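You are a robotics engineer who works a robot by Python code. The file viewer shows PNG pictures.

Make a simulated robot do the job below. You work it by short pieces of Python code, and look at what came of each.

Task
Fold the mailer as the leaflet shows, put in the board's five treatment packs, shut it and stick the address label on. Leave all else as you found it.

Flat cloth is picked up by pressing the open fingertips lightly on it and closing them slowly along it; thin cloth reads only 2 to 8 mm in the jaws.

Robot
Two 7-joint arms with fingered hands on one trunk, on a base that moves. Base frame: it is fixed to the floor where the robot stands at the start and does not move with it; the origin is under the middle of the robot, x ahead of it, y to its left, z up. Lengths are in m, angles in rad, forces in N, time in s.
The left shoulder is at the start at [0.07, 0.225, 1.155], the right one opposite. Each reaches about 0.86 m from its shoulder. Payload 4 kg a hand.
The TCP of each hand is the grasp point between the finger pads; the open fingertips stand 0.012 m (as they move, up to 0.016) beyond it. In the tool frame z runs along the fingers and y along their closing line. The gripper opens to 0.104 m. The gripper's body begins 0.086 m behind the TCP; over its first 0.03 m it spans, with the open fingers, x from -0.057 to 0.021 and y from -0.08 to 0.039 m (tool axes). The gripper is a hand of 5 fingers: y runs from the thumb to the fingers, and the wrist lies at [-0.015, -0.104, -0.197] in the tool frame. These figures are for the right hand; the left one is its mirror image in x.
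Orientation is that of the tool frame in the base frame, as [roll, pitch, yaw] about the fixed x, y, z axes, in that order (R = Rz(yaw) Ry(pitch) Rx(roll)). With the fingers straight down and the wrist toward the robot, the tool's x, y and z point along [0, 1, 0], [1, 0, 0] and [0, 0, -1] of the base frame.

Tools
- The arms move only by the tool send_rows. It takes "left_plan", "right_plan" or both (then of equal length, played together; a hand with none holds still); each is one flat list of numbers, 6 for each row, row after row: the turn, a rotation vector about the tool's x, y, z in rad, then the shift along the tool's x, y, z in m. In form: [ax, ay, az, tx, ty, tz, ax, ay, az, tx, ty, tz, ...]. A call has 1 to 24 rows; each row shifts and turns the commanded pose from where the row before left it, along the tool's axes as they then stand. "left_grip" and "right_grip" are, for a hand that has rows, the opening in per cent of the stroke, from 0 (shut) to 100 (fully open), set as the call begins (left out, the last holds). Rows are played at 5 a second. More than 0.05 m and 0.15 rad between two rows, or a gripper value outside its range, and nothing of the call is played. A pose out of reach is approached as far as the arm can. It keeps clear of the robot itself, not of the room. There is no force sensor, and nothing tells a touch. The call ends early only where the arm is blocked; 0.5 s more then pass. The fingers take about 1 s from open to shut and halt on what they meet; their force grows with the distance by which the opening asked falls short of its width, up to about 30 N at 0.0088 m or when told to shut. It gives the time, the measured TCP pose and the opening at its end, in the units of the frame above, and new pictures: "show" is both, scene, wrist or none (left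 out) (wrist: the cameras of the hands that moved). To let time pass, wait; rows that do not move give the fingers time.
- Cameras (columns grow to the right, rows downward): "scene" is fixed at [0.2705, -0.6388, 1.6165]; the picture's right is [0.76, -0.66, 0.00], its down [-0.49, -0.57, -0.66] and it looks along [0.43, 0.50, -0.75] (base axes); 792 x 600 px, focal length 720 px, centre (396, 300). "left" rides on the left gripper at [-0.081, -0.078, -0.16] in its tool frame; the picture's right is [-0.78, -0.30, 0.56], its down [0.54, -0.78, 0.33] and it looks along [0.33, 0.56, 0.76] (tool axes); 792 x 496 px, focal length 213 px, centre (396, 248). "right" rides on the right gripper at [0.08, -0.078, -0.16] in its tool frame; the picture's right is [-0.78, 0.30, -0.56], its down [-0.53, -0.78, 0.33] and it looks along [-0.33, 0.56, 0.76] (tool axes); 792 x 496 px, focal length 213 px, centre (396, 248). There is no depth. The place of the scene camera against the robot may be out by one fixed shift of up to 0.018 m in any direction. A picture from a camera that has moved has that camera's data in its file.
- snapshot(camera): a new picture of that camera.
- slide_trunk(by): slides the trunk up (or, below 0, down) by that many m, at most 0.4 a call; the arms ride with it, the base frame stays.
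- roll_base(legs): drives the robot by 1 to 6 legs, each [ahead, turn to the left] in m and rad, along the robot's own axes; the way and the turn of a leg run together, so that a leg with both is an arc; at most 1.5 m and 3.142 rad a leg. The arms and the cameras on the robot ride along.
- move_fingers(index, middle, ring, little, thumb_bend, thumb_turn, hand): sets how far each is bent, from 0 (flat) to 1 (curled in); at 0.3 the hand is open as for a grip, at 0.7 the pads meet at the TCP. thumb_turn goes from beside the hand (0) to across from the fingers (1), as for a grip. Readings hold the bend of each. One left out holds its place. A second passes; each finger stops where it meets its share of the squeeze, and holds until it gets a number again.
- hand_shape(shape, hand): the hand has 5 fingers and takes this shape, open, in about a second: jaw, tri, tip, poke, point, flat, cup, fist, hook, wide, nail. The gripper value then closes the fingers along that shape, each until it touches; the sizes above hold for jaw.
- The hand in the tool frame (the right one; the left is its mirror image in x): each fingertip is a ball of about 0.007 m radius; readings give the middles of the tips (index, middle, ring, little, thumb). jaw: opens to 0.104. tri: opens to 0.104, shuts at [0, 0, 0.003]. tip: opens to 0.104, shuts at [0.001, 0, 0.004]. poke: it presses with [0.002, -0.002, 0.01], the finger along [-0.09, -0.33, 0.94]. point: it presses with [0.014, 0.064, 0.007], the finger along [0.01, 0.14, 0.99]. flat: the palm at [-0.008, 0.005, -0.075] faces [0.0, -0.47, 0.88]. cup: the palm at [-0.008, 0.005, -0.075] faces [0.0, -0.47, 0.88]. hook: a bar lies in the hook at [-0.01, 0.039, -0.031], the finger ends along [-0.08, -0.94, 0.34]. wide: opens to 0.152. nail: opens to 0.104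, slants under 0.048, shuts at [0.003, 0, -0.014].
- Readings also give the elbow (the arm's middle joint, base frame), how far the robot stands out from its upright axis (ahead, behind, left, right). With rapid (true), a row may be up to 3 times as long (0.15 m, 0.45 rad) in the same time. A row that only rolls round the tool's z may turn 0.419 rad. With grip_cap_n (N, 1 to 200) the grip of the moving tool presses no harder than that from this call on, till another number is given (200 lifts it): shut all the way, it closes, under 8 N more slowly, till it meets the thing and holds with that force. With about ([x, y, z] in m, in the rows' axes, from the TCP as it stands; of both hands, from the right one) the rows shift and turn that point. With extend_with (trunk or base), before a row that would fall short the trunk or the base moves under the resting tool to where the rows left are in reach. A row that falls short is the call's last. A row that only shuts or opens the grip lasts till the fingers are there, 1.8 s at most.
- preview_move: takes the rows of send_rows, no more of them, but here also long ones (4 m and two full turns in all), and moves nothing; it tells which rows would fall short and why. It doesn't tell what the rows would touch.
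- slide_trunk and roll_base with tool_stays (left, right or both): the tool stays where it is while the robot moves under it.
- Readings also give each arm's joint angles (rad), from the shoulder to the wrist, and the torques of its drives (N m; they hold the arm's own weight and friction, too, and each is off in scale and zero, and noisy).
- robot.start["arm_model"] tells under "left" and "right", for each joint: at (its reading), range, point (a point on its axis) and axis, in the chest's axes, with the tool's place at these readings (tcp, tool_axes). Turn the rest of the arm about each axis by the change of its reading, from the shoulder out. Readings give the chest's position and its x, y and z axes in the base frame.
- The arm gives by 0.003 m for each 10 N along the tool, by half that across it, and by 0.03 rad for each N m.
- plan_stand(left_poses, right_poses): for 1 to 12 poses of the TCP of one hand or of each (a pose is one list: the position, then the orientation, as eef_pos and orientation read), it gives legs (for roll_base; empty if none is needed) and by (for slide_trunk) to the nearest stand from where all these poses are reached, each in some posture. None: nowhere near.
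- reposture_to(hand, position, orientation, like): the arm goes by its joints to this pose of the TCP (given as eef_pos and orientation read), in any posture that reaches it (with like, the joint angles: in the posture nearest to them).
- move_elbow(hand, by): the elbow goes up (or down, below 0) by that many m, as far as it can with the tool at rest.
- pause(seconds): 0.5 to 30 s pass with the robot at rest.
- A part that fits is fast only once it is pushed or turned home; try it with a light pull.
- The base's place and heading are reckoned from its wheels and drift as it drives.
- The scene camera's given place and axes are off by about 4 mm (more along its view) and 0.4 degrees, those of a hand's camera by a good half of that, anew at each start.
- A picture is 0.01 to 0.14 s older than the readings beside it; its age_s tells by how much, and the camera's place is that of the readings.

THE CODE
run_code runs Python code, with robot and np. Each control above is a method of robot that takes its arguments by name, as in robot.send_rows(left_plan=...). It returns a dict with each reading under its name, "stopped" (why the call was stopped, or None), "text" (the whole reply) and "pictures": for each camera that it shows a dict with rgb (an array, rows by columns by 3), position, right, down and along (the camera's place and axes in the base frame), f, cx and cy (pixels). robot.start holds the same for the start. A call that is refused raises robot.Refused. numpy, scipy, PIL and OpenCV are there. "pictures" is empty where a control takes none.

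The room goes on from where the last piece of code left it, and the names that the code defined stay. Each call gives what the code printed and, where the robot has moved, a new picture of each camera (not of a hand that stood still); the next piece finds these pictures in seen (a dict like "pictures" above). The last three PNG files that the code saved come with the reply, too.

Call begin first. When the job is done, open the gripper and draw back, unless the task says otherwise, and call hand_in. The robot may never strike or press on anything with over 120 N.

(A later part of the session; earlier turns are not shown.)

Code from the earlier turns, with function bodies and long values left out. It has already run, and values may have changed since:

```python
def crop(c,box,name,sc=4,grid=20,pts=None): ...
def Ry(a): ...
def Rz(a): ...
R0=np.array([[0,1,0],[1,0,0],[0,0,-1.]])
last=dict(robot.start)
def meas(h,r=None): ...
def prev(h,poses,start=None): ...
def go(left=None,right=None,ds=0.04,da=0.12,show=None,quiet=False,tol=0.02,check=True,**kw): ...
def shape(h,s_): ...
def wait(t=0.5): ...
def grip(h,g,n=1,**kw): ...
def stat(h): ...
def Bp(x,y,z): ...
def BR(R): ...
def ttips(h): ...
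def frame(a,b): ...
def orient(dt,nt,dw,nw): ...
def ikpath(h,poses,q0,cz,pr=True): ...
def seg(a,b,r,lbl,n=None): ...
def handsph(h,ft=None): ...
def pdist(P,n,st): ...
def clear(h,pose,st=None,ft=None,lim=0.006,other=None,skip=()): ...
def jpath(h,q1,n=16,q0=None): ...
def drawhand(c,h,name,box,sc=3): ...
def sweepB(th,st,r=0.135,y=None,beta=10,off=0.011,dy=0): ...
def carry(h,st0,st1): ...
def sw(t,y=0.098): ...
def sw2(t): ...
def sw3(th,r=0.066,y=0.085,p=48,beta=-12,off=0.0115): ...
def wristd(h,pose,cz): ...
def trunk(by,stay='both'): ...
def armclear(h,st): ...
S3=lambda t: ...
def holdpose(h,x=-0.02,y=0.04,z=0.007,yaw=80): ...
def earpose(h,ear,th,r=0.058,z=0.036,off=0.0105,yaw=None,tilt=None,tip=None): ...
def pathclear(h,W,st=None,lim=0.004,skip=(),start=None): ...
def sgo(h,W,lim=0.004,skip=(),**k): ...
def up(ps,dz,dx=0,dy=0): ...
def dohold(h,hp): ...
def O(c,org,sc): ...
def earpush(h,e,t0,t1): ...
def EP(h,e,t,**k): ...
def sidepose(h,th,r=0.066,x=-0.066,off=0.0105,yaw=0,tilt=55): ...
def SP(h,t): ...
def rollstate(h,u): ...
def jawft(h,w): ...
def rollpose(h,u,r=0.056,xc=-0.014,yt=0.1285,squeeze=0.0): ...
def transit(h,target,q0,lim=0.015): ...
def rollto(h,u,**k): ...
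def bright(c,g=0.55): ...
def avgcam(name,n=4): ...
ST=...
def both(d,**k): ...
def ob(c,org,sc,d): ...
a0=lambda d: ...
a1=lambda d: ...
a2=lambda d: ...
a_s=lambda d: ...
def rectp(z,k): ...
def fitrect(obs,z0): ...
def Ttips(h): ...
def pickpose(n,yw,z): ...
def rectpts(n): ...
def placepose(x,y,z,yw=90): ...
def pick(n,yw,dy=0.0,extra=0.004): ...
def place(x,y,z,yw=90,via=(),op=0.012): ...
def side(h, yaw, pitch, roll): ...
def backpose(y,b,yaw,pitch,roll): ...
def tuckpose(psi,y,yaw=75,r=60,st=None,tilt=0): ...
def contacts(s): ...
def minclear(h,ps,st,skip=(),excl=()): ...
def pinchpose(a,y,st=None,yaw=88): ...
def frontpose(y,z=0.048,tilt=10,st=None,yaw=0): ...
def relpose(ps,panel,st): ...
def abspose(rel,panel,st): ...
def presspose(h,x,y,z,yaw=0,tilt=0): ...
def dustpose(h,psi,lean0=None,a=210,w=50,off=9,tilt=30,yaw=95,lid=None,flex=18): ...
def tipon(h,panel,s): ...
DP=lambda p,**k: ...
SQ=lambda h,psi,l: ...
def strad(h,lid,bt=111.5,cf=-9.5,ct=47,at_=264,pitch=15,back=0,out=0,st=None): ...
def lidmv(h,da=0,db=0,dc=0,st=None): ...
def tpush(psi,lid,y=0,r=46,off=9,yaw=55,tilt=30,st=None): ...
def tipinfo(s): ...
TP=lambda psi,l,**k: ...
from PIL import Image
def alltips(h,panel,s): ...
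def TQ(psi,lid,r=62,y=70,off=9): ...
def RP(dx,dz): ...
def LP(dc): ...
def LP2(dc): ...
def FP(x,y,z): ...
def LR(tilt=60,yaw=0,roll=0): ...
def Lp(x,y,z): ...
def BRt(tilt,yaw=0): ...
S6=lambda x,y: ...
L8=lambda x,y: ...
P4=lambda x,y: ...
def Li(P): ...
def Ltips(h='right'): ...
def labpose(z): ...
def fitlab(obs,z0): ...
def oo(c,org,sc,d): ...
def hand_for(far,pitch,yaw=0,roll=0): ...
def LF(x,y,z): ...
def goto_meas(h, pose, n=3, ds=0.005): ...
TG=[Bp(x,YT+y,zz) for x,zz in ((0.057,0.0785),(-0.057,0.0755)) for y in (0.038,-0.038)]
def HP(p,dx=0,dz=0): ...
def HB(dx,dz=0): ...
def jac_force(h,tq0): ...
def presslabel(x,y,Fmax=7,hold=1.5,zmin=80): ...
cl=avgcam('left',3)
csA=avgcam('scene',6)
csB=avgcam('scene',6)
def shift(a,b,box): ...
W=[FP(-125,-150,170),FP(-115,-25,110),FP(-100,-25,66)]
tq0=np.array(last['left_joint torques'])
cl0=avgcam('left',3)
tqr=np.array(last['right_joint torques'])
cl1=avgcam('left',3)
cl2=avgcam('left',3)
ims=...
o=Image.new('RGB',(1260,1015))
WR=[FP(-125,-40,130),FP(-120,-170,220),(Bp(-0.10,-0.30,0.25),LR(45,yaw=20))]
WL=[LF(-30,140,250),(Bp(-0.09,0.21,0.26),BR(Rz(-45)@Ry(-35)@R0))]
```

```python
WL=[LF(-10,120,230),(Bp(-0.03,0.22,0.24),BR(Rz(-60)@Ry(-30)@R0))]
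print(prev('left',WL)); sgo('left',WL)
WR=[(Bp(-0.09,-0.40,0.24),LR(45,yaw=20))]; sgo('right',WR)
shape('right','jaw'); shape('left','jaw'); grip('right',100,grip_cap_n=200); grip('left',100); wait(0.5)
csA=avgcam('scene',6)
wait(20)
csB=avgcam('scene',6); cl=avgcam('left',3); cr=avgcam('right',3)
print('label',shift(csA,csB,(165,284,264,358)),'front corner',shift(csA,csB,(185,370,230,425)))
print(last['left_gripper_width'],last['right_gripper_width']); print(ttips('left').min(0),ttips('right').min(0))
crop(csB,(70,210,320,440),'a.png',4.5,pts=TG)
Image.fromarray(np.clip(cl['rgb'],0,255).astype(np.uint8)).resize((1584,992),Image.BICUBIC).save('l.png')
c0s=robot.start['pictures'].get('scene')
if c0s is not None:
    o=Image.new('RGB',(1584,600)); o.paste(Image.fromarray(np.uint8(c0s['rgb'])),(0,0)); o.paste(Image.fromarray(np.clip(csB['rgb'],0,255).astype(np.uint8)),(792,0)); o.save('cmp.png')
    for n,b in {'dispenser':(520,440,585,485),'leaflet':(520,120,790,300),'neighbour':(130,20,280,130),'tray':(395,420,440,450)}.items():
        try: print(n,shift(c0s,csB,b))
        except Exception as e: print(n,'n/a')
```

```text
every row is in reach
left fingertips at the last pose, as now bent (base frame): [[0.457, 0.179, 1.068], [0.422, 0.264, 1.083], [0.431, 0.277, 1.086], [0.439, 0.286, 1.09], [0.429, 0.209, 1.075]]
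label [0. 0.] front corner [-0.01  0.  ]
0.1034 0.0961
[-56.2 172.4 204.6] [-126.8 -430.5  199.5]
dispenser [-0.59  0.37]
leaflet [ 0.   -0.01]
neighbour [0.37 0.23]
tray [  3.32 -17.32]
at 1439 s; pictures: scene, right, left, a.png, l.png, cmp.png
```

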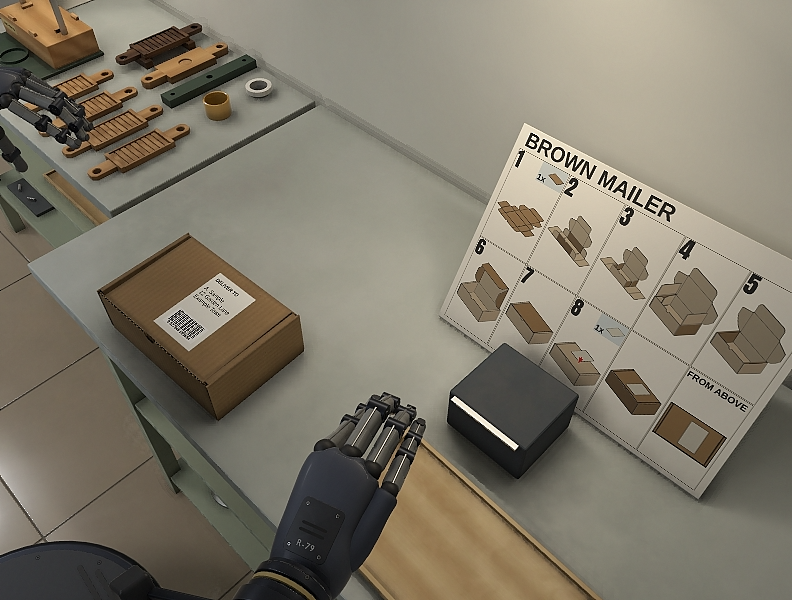

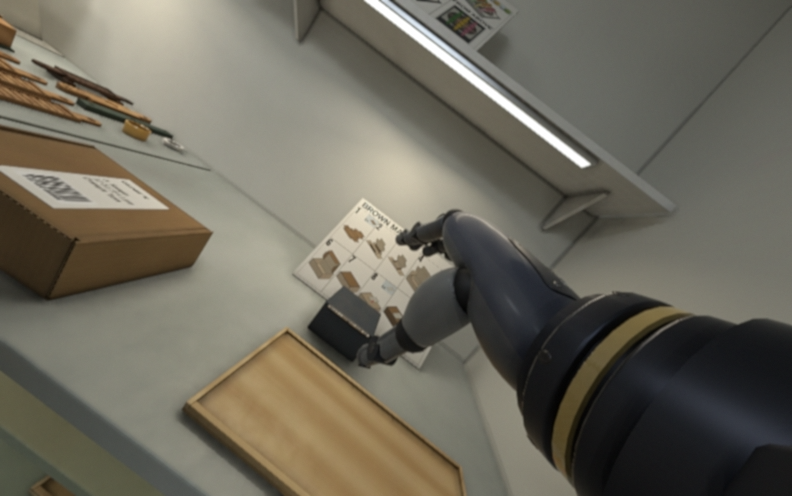

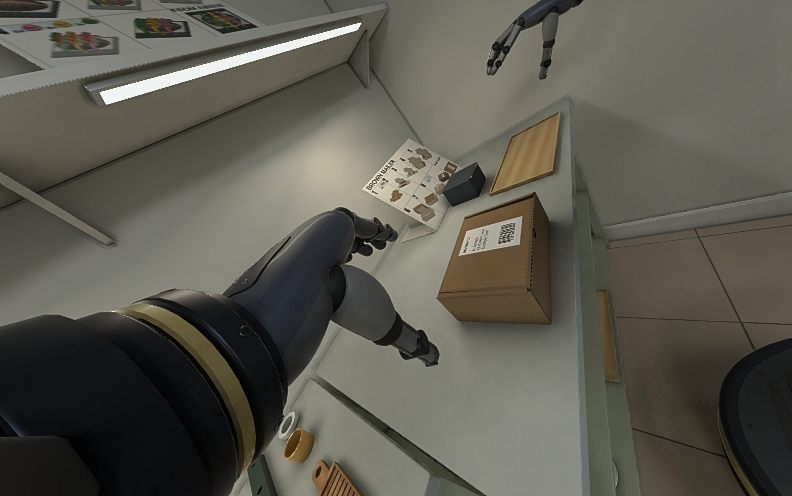

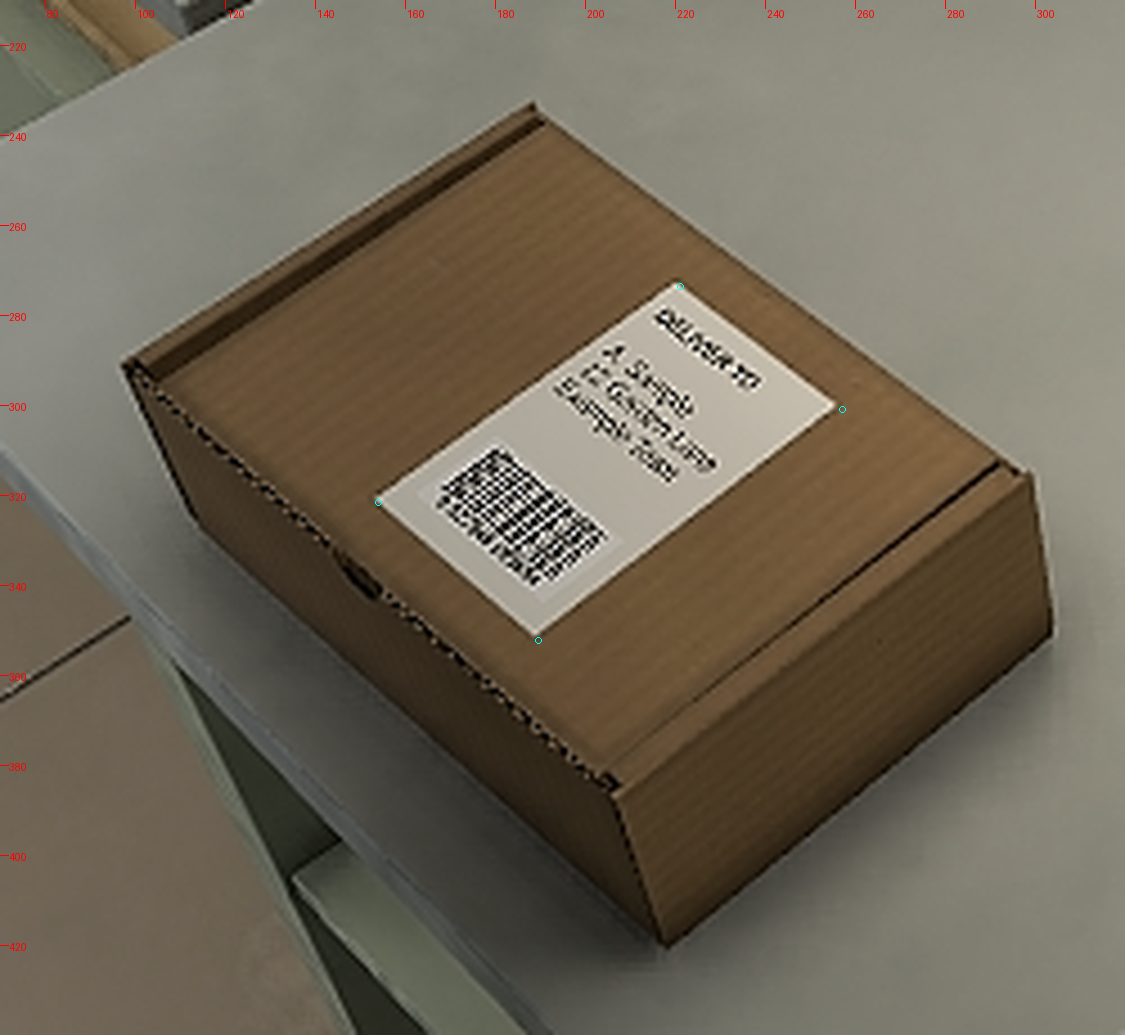

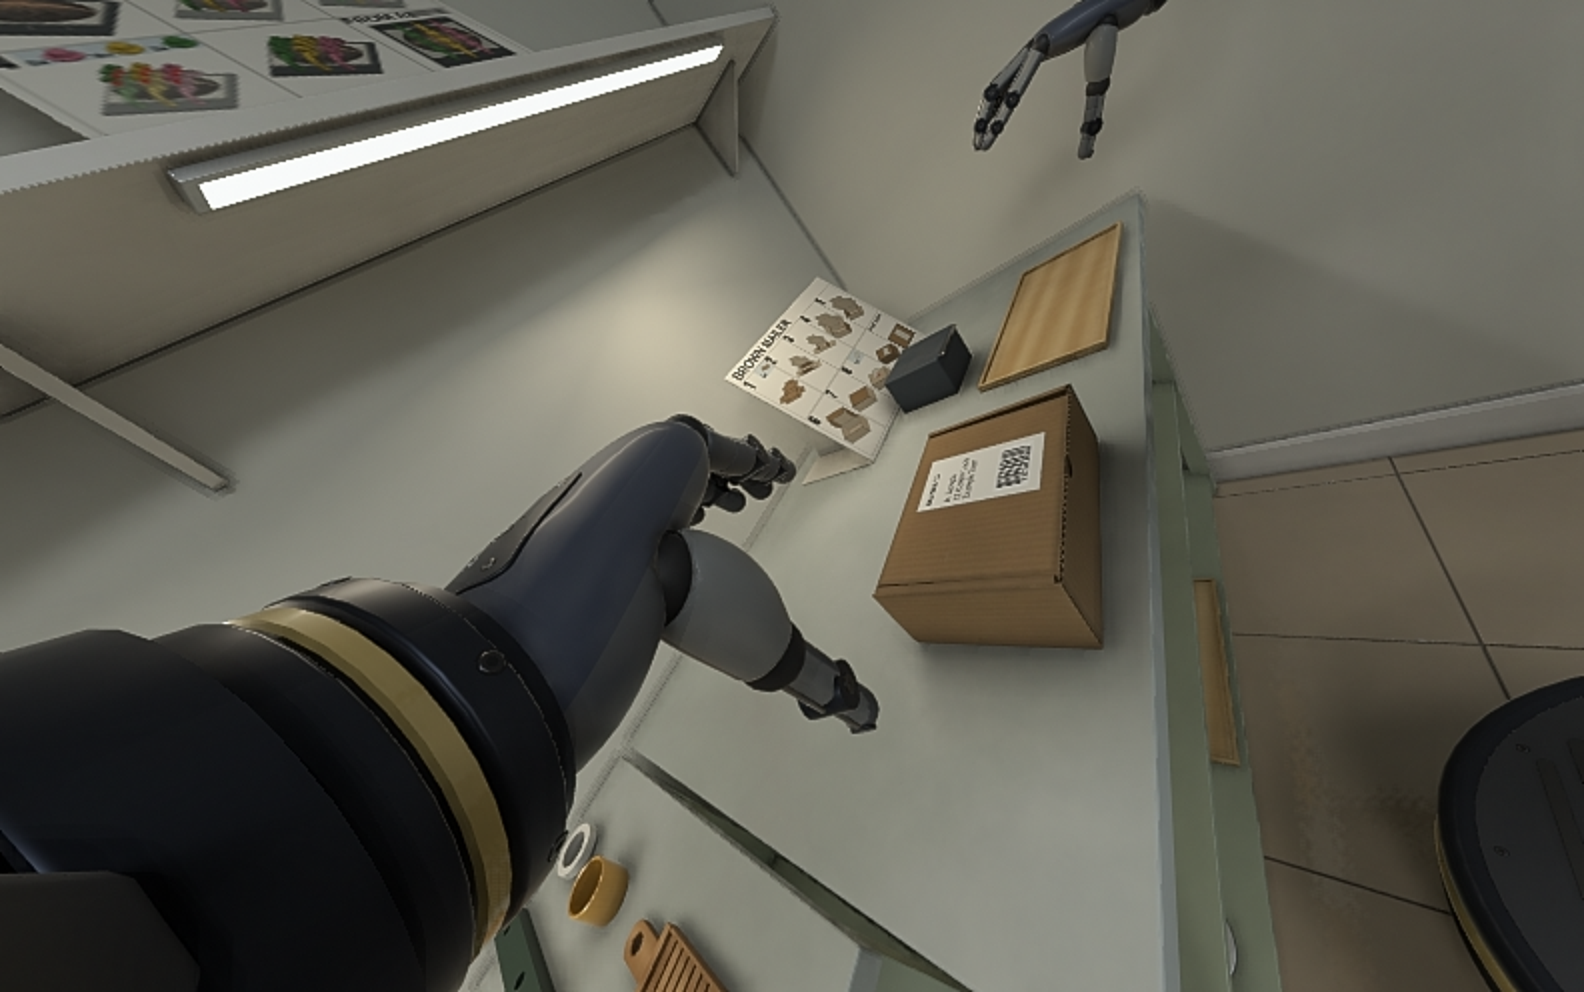

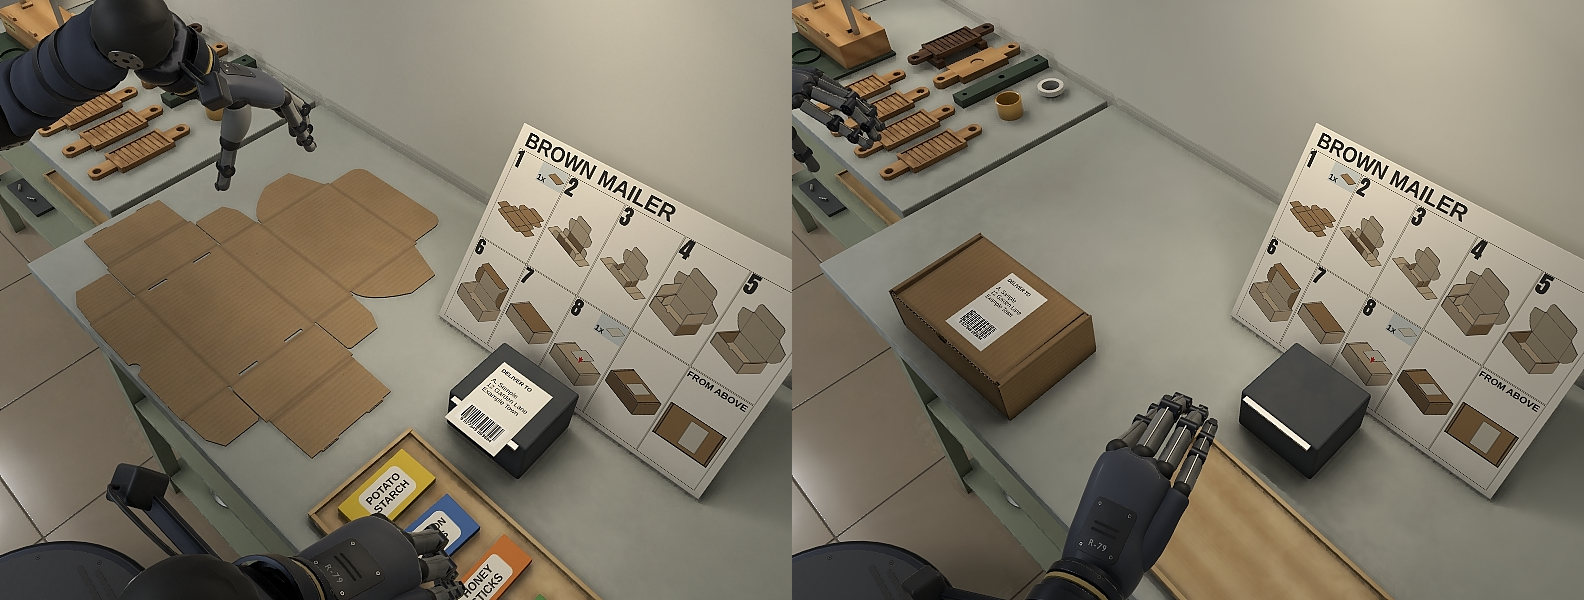

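Request:
hand_in()

```text
Handed in.
```

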